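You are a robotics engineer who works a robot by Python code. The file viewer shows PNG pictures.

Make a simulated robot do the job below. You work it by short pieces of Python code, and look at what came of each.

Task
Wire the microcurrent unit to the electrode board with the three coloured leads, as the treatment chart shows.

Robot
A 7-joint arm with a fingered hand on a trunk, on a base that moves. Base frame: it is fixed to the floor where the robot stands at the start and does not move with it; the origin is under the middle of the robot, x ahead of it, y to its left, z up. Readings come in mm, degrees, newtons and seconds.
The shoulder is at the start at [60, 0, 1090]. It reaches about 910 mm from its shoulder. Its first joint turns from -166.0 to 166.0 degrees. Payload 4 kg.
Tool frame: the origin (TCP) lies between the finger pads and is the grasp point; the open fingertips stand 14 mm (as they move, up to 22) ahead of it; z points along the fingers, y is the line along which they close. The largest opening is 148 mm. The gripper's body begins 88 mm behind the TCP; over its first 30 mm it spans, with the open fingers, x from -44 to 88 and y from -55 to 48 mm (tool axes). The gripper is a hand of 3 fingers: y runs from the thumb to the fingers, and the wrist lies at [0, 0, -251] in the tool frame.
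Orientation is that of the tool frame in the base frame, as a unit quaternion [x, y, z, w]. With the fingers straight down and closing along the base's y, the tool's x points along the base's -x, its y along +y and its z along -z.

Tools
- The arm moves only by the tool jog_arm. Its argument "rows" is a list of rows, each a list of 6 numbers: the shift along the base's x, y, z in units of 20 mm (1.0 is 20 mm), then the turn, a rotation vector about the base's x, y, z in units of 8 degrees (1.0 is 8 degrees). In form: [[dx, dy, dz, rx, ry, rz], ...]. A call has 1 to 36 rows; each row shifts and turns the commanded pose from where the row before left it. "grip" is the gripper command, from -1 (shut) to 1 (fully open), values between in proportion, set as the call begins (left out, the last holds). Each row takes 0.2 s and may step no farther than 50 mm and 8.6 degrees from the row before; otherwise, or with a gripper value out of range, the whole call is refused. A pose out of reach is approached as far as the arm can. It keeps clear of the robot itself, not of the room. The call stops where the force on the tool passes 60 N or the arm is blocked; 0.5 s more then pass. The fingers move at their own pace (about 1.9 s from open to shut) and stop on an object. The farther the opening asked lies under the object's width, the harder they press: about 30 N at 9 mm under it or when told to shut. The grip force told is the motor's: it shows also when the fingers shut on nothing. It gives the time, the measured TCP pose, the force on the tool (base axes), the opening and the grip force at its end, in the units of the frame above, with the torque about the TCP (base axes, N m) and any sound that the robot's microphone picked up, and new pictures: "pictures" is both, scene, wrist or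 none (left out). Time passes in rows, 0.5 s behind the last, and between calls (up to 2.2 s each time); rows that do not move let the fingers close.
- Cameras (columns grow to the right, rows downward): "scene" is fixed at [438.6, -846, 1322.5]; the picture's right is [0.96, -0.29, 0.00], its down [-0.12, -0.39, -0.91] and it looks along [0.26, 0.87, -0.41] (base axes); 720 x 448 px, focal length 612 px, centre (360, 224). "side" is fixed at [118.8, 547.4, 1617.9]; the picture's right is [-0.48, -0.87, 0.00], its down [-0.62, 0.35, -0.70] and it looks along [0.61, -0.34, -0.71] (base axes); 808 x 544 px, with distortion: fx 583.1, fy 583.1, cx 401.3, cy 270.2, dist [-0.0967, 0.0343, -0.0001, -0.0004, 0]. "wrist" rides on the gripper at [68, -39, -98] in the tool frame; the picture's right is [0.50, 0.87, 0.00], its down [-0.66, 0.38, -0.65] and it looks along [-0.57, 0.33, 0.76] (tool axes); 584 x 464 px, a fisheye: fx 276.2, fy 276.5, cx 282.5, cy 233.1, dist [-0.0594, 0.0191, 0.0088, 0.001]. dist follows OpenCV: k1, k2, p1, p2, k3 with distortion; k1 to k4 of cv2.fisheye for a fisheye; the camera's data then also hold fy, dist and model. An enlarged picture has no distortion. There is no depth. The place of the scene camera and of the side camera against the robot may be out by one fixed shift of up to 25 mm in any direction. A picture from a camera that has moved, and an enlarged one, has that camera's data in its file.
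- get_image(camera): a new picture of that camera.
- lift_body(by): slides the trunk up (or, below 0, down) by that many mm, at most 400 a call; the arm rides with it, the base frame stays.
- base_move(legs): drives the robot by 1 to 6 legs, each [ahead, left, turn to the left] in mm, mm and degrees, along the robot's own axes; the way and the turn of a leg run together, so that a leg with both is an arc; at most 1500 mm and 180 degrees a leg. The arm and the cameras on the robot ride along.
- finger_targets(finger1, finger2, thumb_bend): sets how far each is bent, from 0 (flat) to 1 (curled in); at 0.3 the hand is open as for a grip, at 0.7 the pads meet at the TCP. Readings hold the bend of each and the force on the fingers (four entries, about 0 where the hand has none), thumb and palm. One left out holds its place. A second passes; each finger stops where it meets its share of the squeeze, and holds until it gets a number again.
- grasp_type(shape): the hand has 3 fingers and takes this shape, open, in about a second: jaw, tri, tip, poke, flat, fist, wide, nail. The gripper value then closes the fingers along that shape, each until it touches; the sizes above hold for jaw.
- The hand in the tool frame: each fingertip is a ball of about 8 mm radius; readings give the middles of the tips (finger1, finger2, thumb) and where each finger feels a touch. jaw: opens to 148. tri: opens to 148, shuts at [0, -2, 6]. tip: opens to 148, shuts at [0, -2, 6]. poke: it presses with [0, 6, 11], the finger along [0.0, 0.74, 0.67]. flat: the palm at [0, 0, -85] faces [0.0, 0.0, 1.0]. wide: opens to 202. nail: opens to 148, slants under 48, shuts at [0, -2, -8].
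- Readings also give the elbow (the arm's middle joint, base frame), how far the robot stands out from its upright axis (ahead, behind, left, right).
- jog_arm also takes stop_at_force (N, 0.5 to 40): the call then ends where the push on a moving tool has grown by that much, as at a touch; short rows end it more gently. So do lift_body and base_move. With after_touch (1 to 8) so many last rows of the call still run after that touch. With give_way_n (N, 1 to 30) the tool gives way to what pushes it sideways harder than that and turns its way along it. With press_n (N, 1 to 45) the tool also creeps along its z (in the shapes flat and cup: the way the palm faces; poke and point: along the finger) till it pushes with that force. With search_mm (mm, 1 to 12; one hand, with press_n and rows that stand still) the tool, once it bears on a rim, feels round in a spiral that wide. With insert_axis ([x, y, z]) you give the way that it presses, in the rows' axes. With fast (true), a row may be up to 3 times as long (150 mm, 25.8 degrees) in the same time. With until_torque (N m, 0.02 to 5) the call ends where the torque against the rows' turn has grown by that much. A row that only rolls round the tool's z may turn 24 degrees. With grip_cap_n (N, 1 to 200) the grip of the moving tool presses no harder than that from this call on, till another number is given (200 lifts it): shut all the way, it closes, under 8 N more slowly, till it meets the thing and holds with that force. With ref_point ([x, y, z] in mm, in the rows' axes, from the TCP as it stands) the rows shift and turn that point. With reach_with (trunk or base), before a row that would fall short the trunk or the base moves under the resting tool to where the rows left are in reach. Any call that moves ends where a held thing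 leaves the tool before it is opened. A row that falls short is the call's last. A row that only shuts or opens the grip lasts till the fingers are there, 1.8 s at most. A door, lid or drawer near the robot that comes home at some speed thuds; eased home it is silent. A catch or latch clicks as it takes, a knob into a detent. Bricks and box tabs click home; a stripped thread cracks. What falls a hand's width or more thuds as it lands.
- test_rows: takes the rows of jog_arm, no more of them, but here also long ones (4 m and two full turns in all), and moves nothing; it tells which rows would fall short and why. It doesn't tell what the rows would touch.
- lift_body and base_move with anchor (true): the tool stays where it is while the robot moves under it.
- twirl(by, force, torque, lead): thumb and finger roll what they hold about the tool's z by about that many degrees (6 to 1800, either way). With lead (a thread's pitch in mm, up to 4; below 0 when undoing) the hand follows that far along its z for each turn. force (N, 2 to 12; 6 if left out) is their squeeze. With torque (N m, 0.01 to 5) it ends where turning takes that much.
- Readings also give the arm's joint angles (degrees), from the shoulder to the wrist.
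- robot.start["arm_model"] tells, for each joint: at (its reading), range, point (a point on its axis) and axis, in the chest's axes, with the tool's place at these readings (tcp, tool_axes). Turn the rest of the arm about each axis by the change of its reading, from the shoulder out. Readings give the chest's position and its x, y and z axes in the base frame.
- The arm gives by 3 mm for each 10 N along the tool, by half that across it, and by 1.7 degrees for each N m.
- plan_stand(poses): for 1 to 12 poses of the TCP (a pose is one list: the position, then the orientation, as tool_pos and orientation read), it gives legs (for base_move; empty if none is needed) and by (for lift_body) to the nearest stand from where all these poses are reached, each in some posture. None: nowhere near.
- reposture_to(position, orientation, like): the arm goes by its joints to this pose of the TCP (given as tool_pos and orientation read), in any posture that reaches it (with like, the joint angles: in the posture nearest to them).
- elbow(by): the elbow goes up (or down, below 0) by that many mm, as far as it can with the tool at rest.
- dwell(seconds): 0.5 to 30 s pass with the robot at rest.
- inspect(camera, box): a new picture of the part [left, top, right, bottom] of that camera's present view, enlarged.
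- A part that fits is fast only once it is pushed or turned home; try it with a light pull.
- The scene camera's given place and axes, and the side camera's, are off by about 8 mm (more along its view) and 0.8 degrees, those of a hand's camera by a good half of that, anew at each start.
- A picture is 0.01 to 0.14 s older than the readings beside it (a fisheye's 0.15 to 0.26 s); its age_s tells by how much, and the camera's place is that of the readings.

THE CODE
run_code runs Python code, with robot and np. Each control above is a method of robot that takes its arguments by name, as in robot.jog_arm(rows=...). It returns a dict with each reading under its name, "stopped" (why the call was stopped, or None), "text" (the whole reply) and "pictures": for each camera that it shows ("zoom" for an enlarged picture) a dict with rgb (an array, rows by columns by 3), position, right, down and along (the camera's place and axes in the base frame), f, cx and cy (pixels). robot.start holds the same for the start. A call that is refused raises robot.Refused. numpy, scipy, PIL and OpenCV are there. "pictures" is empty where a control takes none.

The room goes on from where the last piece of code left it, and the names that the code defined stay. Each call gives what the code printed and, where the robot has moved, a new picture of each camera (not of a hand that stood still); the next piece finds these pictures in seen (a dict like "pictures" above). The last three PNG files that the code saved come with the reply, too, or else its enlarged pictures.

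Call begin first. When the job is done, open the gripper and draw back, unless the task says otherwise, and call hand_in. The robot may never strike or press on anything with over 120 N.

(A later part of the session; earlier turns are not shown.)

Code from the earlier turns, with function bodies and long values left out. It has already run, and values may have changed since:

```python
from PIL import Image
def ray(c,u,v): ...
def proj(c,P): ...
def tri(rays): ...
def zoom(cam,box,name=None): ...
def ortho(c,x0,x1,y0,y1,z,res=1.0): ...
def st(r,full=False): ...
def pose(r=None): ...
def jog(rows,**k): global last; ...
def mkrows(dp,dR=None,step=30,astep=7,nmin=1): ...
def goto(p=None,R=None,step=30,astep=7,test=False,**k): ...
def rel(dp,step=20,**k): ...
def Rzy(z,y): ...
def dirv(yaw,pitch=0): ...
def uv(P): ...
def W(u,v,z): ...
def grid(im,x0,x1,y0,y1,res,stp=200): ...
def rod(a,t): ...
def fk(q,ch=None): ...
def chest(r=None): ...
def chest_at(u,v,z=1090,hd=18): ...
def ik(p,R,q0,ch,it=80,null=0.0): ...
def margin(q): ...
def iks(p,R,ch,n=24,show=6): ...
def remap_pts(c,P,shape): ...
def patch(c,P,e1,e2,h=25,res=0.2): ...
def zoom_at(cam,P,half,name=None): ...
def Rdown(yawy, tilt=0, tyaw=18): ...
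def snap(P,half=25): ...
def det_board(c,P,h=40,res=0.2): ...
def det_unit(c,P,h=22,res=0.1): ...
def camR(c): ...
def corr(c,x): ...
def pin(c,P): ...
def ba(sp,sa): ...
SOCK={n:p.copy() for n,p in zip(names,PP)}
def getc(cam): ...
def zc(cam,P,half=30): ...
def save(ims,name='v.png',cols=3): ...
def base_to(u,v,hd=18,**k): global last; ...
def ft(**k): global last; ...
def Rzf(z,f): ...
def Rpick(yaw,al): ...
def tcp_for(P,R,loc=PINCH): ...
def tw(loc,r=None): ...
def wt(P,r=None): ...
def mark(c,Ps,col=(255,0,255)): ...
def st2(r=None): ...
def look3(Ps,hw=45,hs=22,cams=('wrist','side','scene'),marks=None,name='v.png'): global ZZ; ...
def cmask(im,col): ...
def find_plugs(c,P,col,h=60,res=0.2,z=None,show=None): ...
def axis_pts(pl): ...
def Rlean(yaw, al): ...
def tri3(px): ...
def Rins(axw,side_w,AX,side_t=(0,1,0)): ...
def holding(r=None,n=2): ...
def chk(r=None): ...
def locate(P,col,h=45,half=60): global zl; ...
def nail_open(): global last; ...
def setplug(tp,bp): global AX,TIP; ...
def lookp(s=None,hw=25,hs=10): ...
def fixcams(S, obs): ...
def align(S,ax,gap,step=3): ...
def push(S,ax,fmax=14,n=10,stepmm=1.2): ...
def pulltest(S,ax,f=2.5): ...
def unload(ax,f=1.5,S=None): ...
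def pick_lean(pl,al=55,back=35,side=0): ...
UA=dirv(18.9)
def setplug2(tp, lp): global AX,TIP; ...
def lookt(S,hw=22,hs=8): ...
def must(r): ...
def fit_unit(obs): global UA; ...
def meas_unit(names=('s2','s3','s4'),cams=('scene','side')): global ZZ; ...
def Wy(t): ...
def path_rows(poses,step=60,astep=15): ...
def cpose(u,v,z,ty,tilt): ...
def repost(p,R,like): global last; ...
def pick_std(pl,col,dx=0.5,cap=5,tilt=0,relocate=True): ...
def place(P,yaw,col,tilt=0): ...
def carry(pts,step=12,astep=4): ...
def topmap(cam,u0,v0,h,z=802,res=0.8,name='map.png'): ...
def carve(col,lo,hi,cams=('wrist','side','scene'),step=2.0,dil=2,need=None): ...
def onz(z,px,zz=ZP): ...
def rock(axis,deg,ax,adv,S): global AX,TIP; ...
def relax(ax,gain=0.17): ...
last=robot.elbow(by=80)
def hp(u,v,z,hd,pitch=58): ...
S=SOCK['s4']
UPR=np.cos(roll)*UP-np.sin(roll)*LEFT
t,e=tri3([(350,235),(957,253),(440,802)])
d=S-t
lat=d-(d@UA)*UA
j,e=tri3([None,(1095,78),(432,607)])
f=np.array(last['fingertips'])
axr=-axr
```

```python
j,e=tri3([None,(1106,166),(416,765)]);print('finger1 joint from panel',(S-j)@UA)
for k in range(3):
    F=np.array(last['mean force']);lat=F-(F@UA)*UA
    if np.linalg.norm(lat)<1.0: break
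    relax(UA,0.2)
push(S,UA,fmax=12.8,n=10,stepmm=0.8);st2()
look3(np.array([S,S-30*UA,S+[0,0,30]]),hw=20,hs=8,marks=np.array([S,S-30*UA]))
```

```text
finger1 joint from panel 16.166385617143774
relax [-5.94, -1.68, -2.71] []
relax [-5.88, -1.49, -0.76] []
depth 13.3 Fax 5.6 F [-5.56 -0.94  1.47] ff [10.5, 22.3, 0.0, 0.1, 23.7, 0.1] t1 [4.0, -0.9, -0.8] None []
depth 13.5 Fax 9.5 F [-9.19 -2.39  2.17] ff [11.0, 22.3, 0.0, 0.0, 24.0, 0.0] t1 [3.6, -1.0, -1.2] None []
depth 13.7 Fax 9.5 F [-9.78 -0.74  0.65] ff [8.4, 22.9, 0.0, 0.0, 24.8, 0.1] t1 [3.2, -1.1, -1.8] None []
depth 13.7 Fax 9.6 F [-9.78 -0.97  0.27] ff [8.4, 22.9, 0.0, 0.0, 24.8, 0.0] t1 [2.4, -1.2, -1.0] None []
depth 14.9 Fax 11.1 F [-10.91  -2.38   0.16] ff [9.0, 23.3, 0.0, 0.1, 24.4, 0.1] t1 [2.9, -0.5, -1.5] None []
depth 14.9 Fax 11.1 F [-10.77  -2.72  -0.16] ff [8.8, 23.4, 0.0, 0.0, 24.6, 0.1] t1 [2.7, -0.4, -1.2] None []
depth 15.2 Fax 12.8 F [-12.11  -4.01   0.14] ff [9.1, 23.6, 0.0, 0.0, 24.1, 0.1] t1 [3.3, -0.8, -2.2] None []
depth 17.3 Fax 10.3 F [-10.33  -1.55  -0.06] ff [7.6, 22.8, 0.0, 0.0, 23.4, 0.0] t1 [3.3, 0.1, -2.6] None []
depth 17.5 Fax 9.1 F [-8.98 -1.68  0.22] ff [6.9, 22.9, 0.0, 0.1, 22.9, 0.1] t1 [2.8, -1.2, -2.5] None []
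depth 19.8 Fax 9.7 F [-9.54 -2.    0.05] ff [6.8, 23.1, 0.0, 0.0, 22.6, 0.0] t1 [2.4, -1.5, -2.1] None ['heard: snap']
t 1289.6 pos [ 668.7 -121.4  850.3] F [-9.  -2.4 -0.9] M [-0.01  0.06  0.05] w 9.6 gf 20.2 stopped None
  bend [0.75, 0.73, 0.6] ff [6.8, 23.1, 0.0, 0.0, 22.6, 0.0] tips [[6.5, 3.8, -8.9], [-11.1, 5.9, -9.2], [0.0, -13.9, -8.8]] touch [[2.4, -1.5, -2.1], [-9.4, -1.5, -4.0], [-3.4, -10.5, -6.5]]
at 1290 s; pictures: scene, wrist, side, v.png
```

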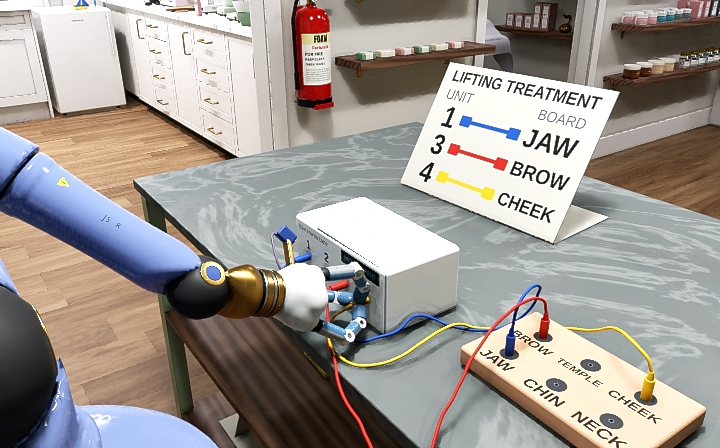

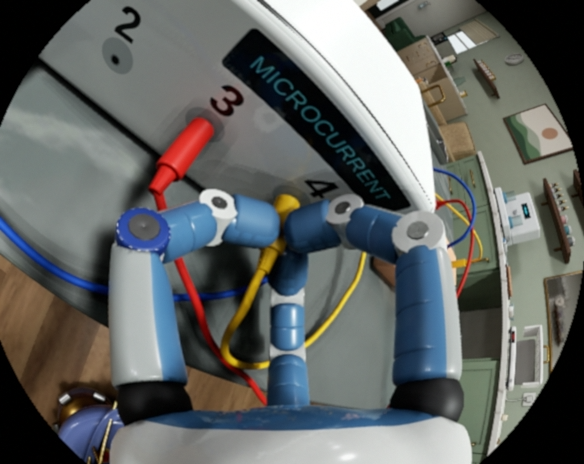

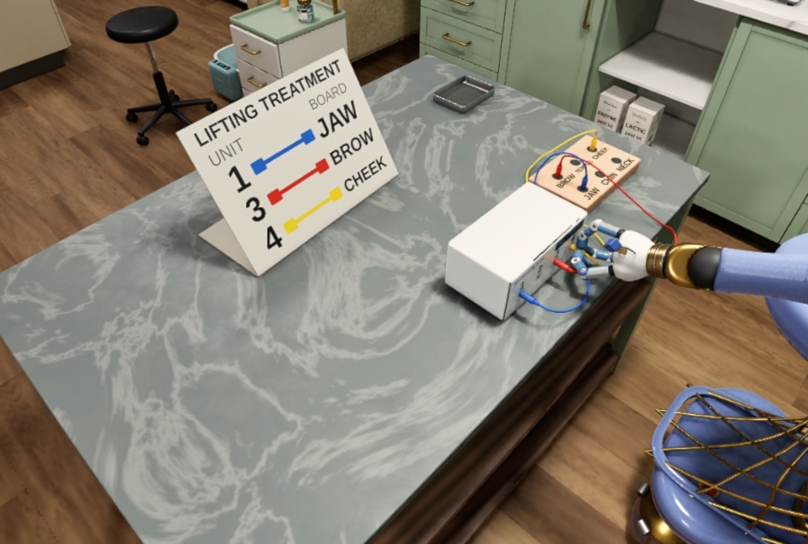

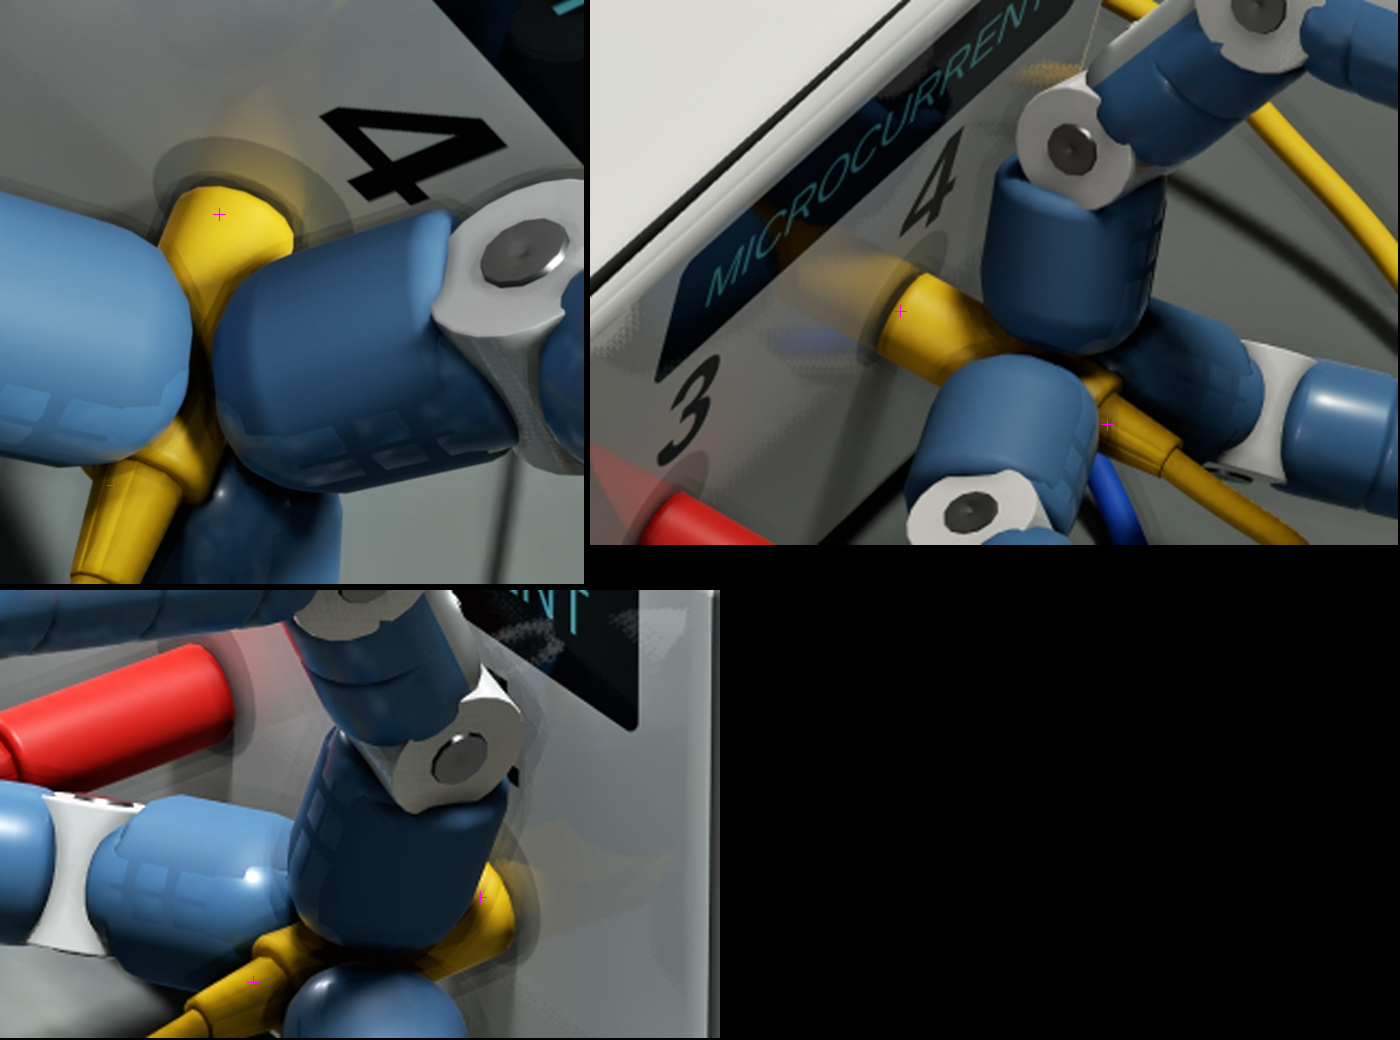

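```python
push(S,UA,fmax=12,n=4,stepmm=0.6)
unload(UA,f=3.5)
r=jog([[0]*6]*3,grip=-0.75);st2()
r=rel(-6*UA+2*UPR,step=2);st(r)
r=jog([[0]*6]*2,grip=-0.65);st(r)
r=rel(-5*UA+24*UPR,step=4,stop_at_force=3);st(r);must(r)
r=rel(-10*UA+[0,0,45],step=8,stop_at_force=3);must(r)
r=goto(W(560,-300,1010),Rpick(18,55),step=15);must(r);print(r['joint angles'])
robot.dwell(seconds=1.0)
P=np.array([SOCK[k]-d*UA for k in('s1','s3','s4') for d in (0,37.5)])
look3(P,hw=25,hs=14,marks=P)
```

```text
depth 20.3 Fax 10.2 F [-9.94 -2.35  0.03] ff [6.8, 23.0, 0.1, 0.1, 23.0, 0.0] t1 [2.9, -0.8, -2.1] None []
depth 21.0 Fax 11.6 F [-11.57  -1.77   0.72] ff [7.8, 23.5, 0.0, 0.0, 23.9, 0.0] t1 [2.7, -0.6, -2.2] None []
depth 21.2 Fax 12.5 F [-12.    -3.47  -0.14] ff [7.8, 24.0, 0.0, 0.0, 23.4, 0.0] t1 [3.2, -1.2, -1.8] None []
unloaded to 4.3
t 1296.1 pos [ 668.3 -120.2  849.3] F [-0.2 -0.5  0.3] M [0. 0. 0.] w 18.6 gf 0.1 stopped None
  bend [0.71, 0.71, 0.58] ff [0.0, 0.1, 0.0, 0.0, 0.0, 0.1] tips [[15.5, 9.1, -7.4], [-15.1, 7.8, -8.1], [0.6, -16.9, -8.2]] touch None
t 1297.2 pos [ 664.7 -124.9  852.2] F [-0.2 -0.3  0. ] M [ 0.   -0.02  0.  ] w 18.7 gf 0.0 stopped None
t 1298.0 pos [ 664.8 -124.9  852.1] F [0.6 1.2 0.7] M [0. 0. 0.] w 25.8 gf 0.1 stopped None
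t 1299.9 pos [ 662.9 -132.7  875.5] F [-0.2  0.2  0.2] M [0.   0.03 0.02] w 26.0 gf 0.1 stopped None
[-94.9, 26.9, -63.5, 118.0, 4.0, 21.3, 98.0]
at 1305 s; pictures: scene, wrist, side, v.png
```

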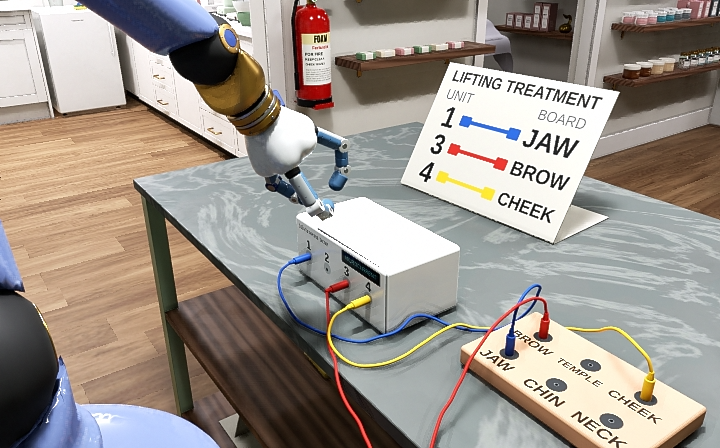

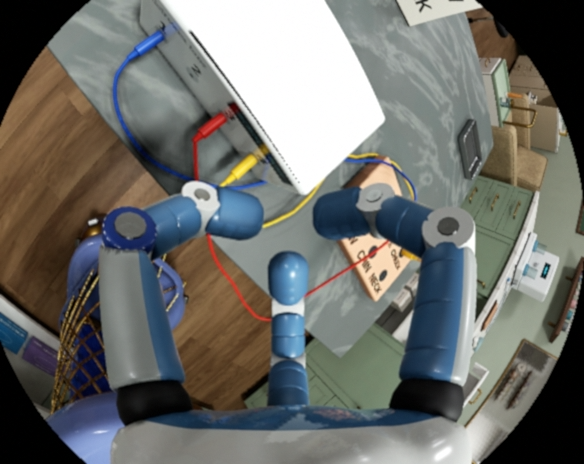

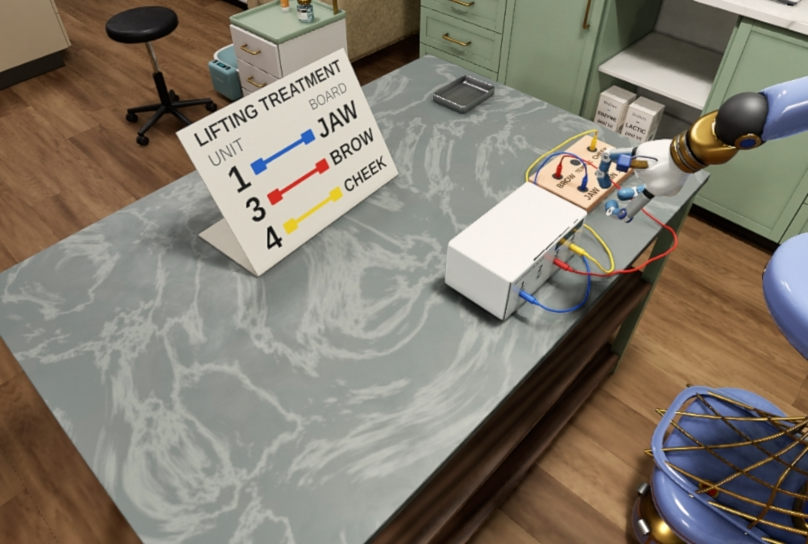

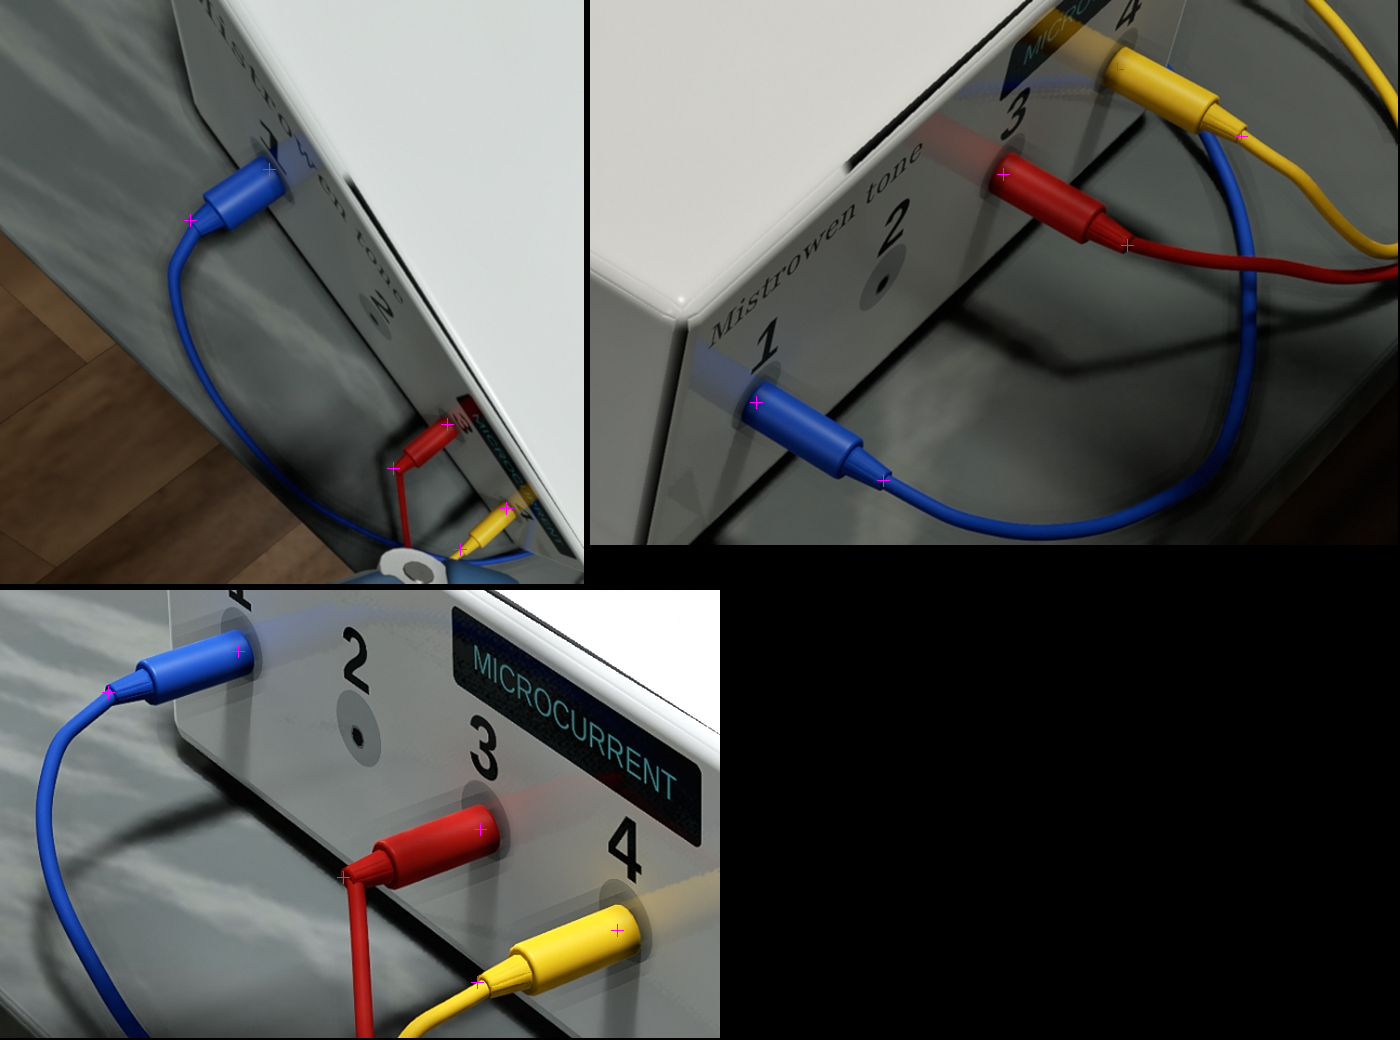

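```python
r=goto(W(560,-470,1130),Rpick(18,70),step=20);must(r)
last=robot.grasp_type(shape='jaw');r=jog([[0]*6]*3,grip=1,grip_cap_n=200);st(r)
last=robot.dwell(seconds=15);print([l for l in last['text'].split('\n') if 'heard' in l])
P=np.array([SOCK[k]+[0,0,d] for k in('jaw','brow','cheek') for d in (0,37.5)])
look3(P,hw=25,hs=16,marks=P)
a=[robot.start['pictures'][c]['rgb'] for c in('scene','side')];b=[robot.get_image(camera=c)['pictures'][c]['rgb'] for c in('scene','side')]
save([((x.astype(int)+y)//2).astype(np.uint8) for x,y in zip(a,b)],'blend.png',cols=2)
z=zc('side',np.array([W(1026,119,800),W(1055,-302,800),W(1100,100,1066),W(1130,-300,1066)]),5);Image.fromarray(z['rgb']).save('chart.png')
```

```text
t 1309.3 pos [ 676.8 -272.5 1128.6] F [ 0.1 -0.3  0.6] M [-0.03  0.    0.  ] w 147.7 gf 0.0 stopped None
[]
at 1324 s; pictures: scene, wrist, side, v.png, blend.png, chart.png
```

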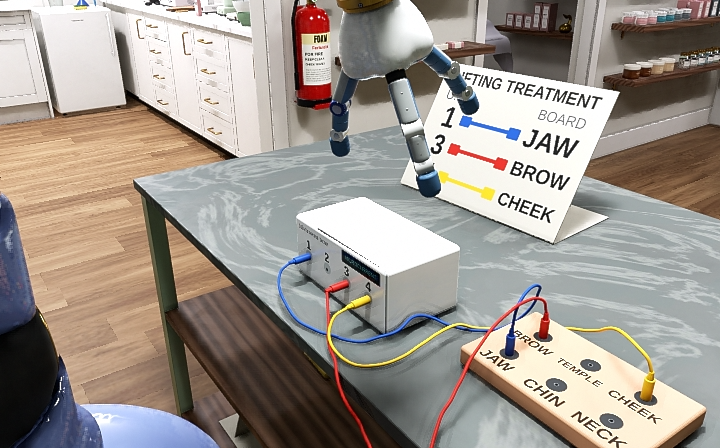

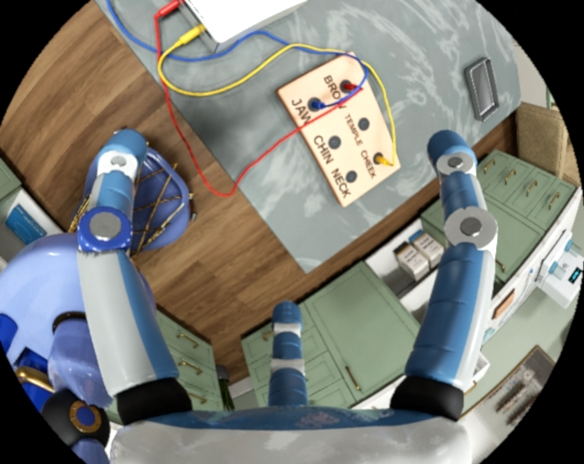

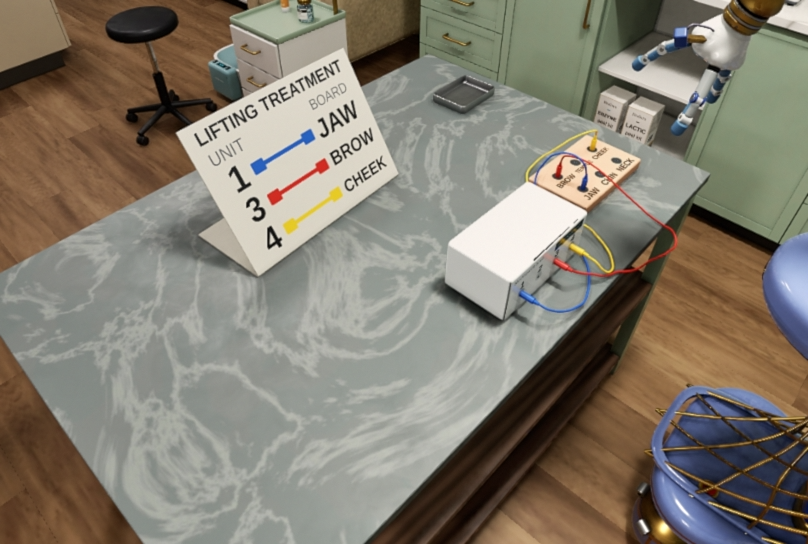

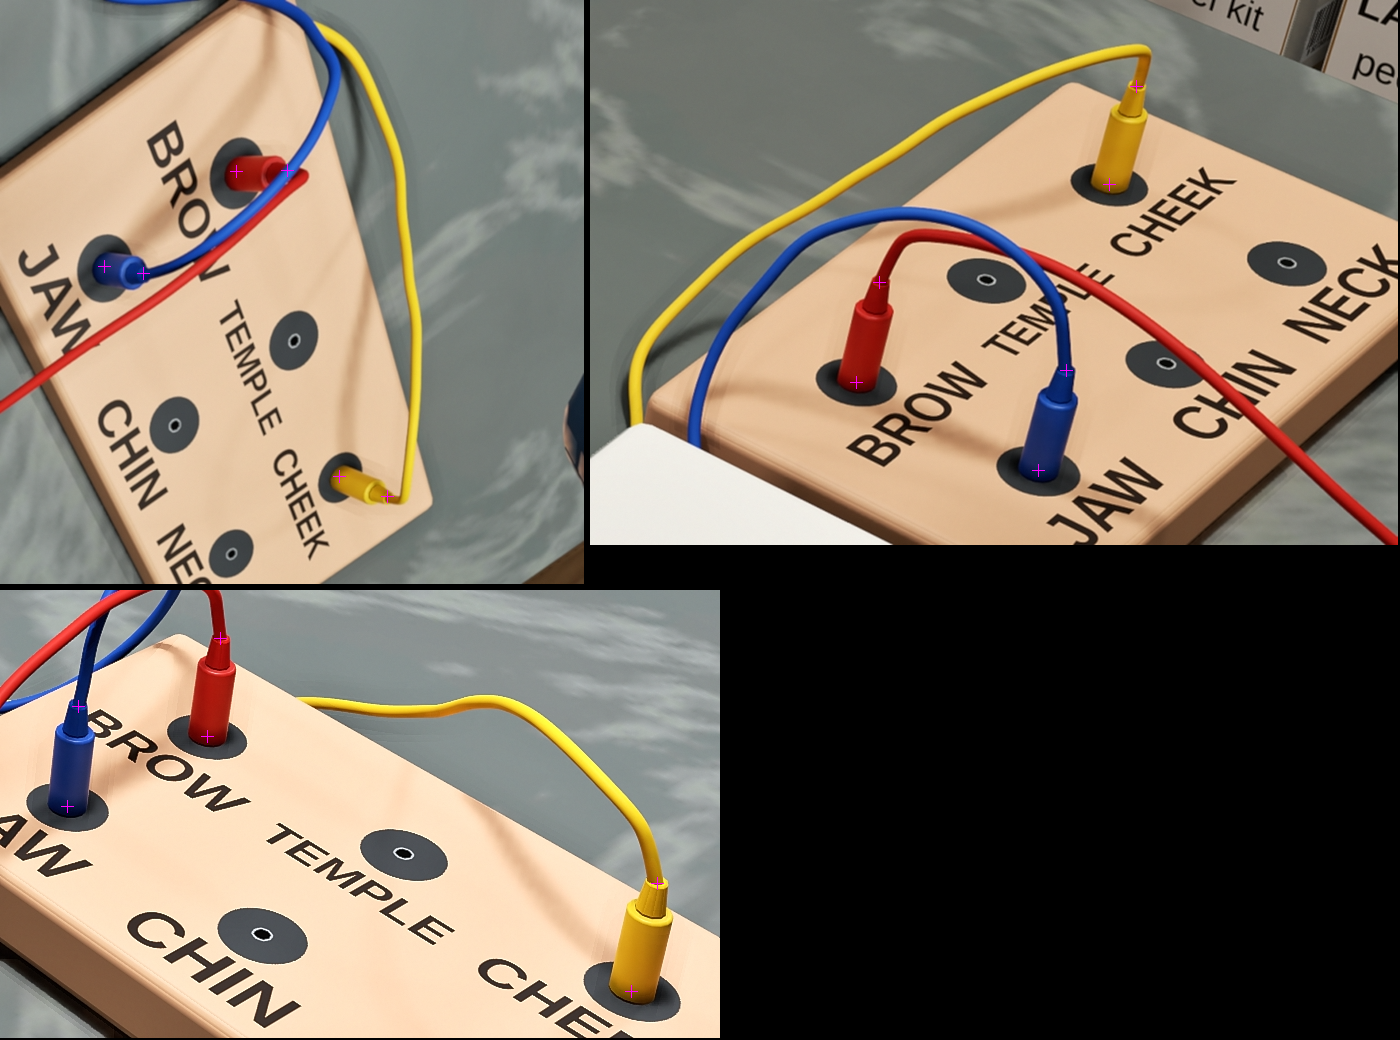

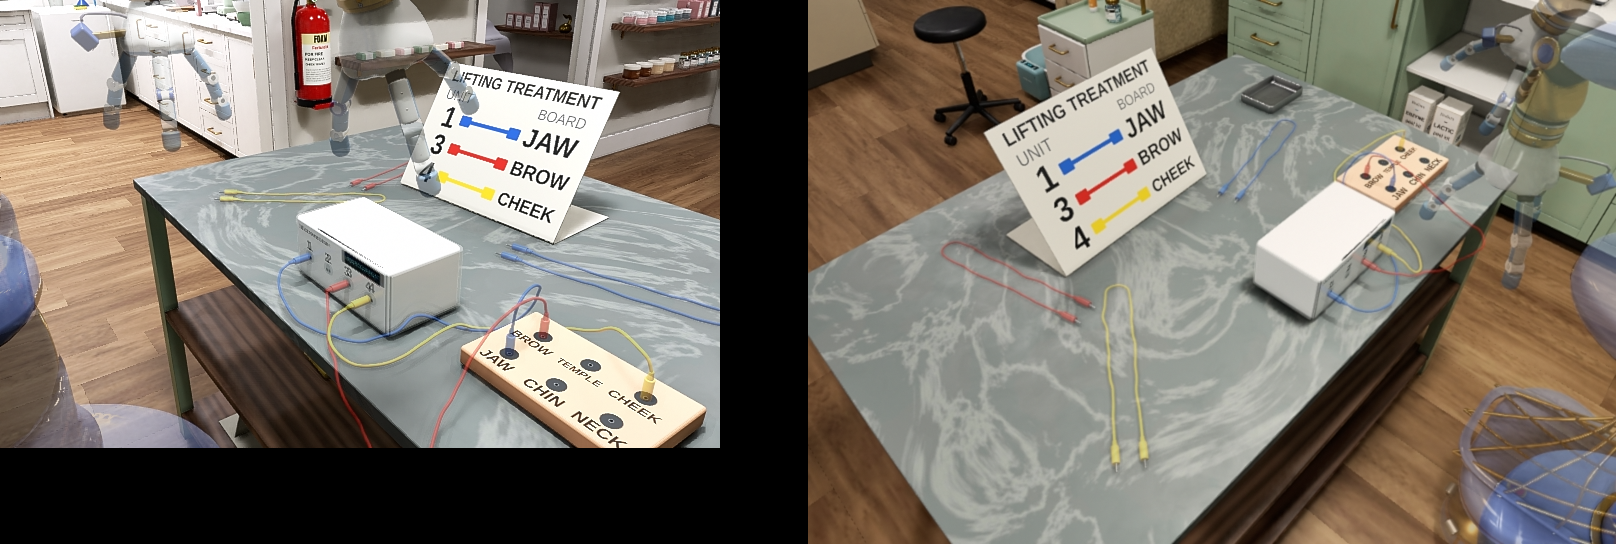

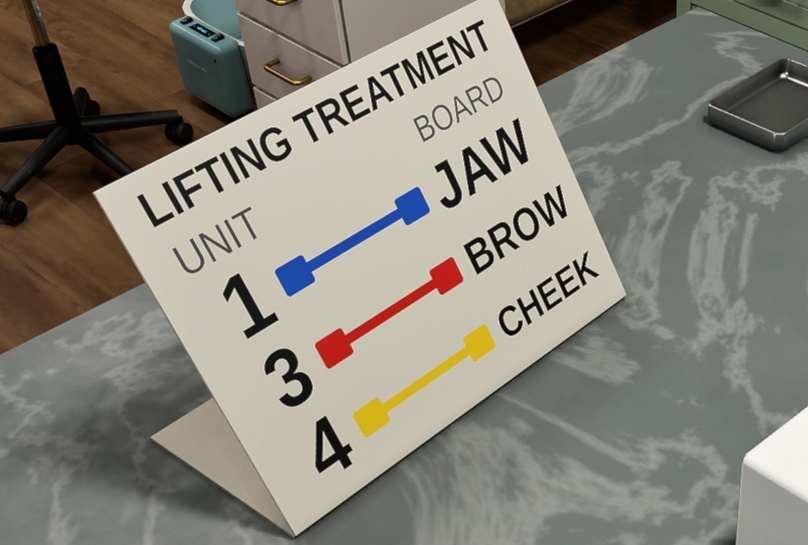

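```python
r=rel(np.array([0,0,30.])-30*dirv(18),step=20);st(r)
P=np.array([SOCK[k]-d*UA for k in('s1','s3','s4') for d in (0,37.5)])
look3(P,hw=25,hs=14,marks=P)
```

```text
t 1325.3 pos [ 646.6 -282.1 1159.8] F [-0.3 -0.1  0.1] M [-0.01  0.   -0.03] w 147.7 gf 0.0 stopped None
at 1325 s; pictures: scene, wrist, side, v.png
```

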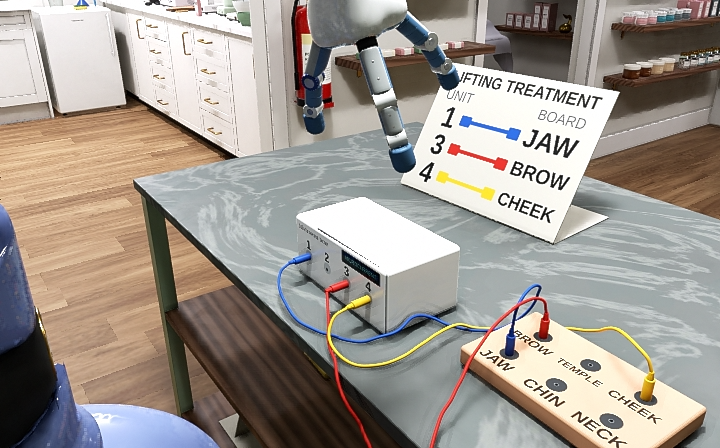

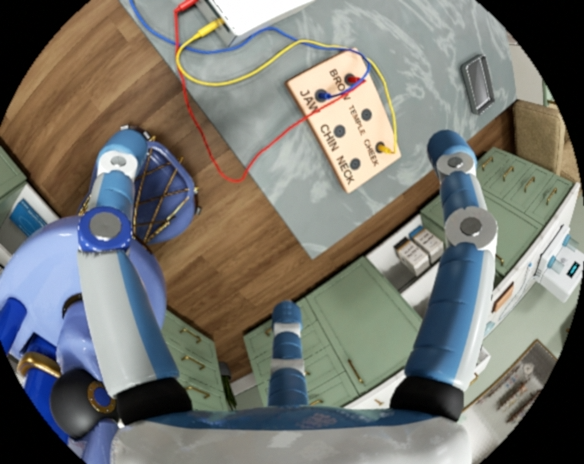

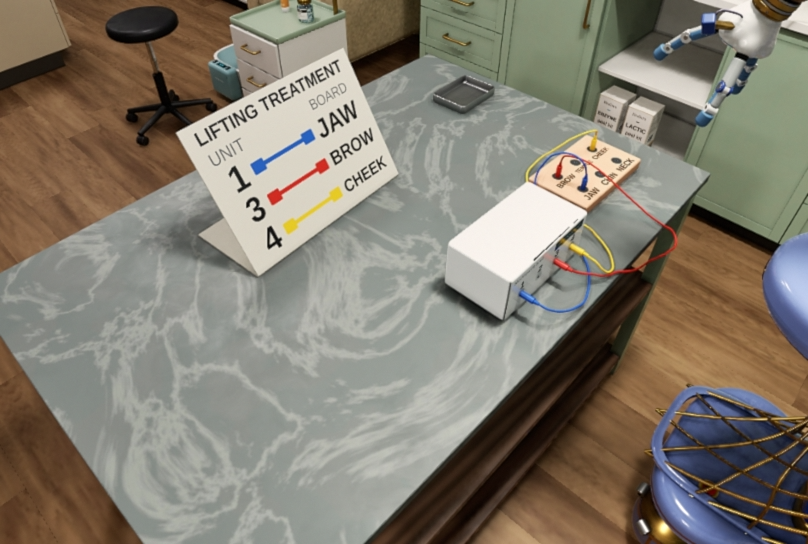

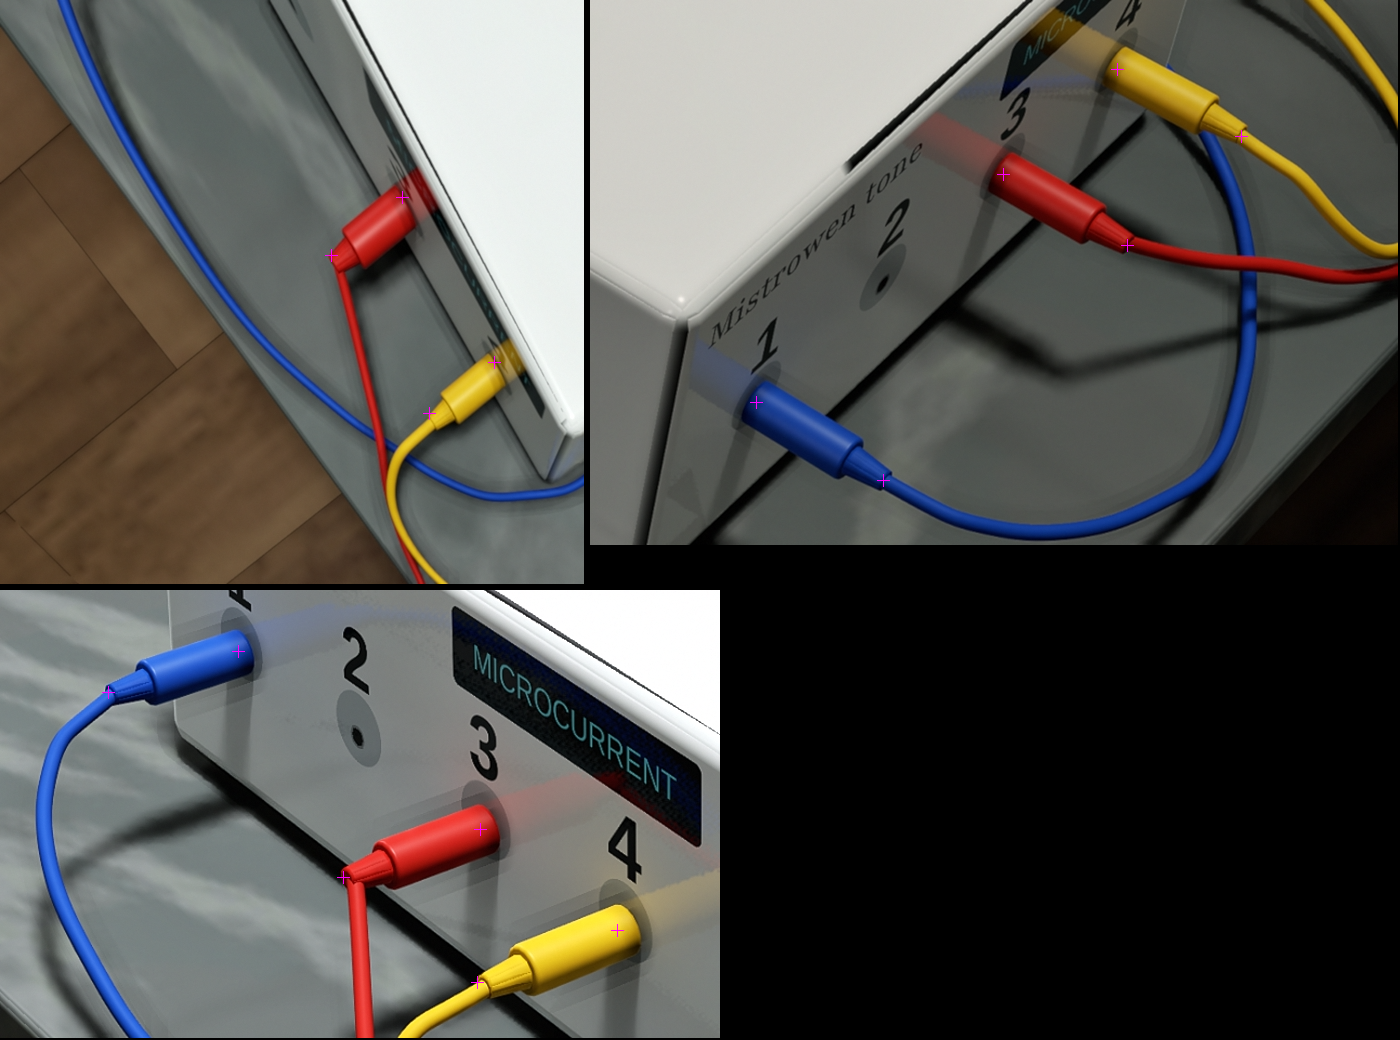

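Request:
hand_in()

```text
Handed in.
```

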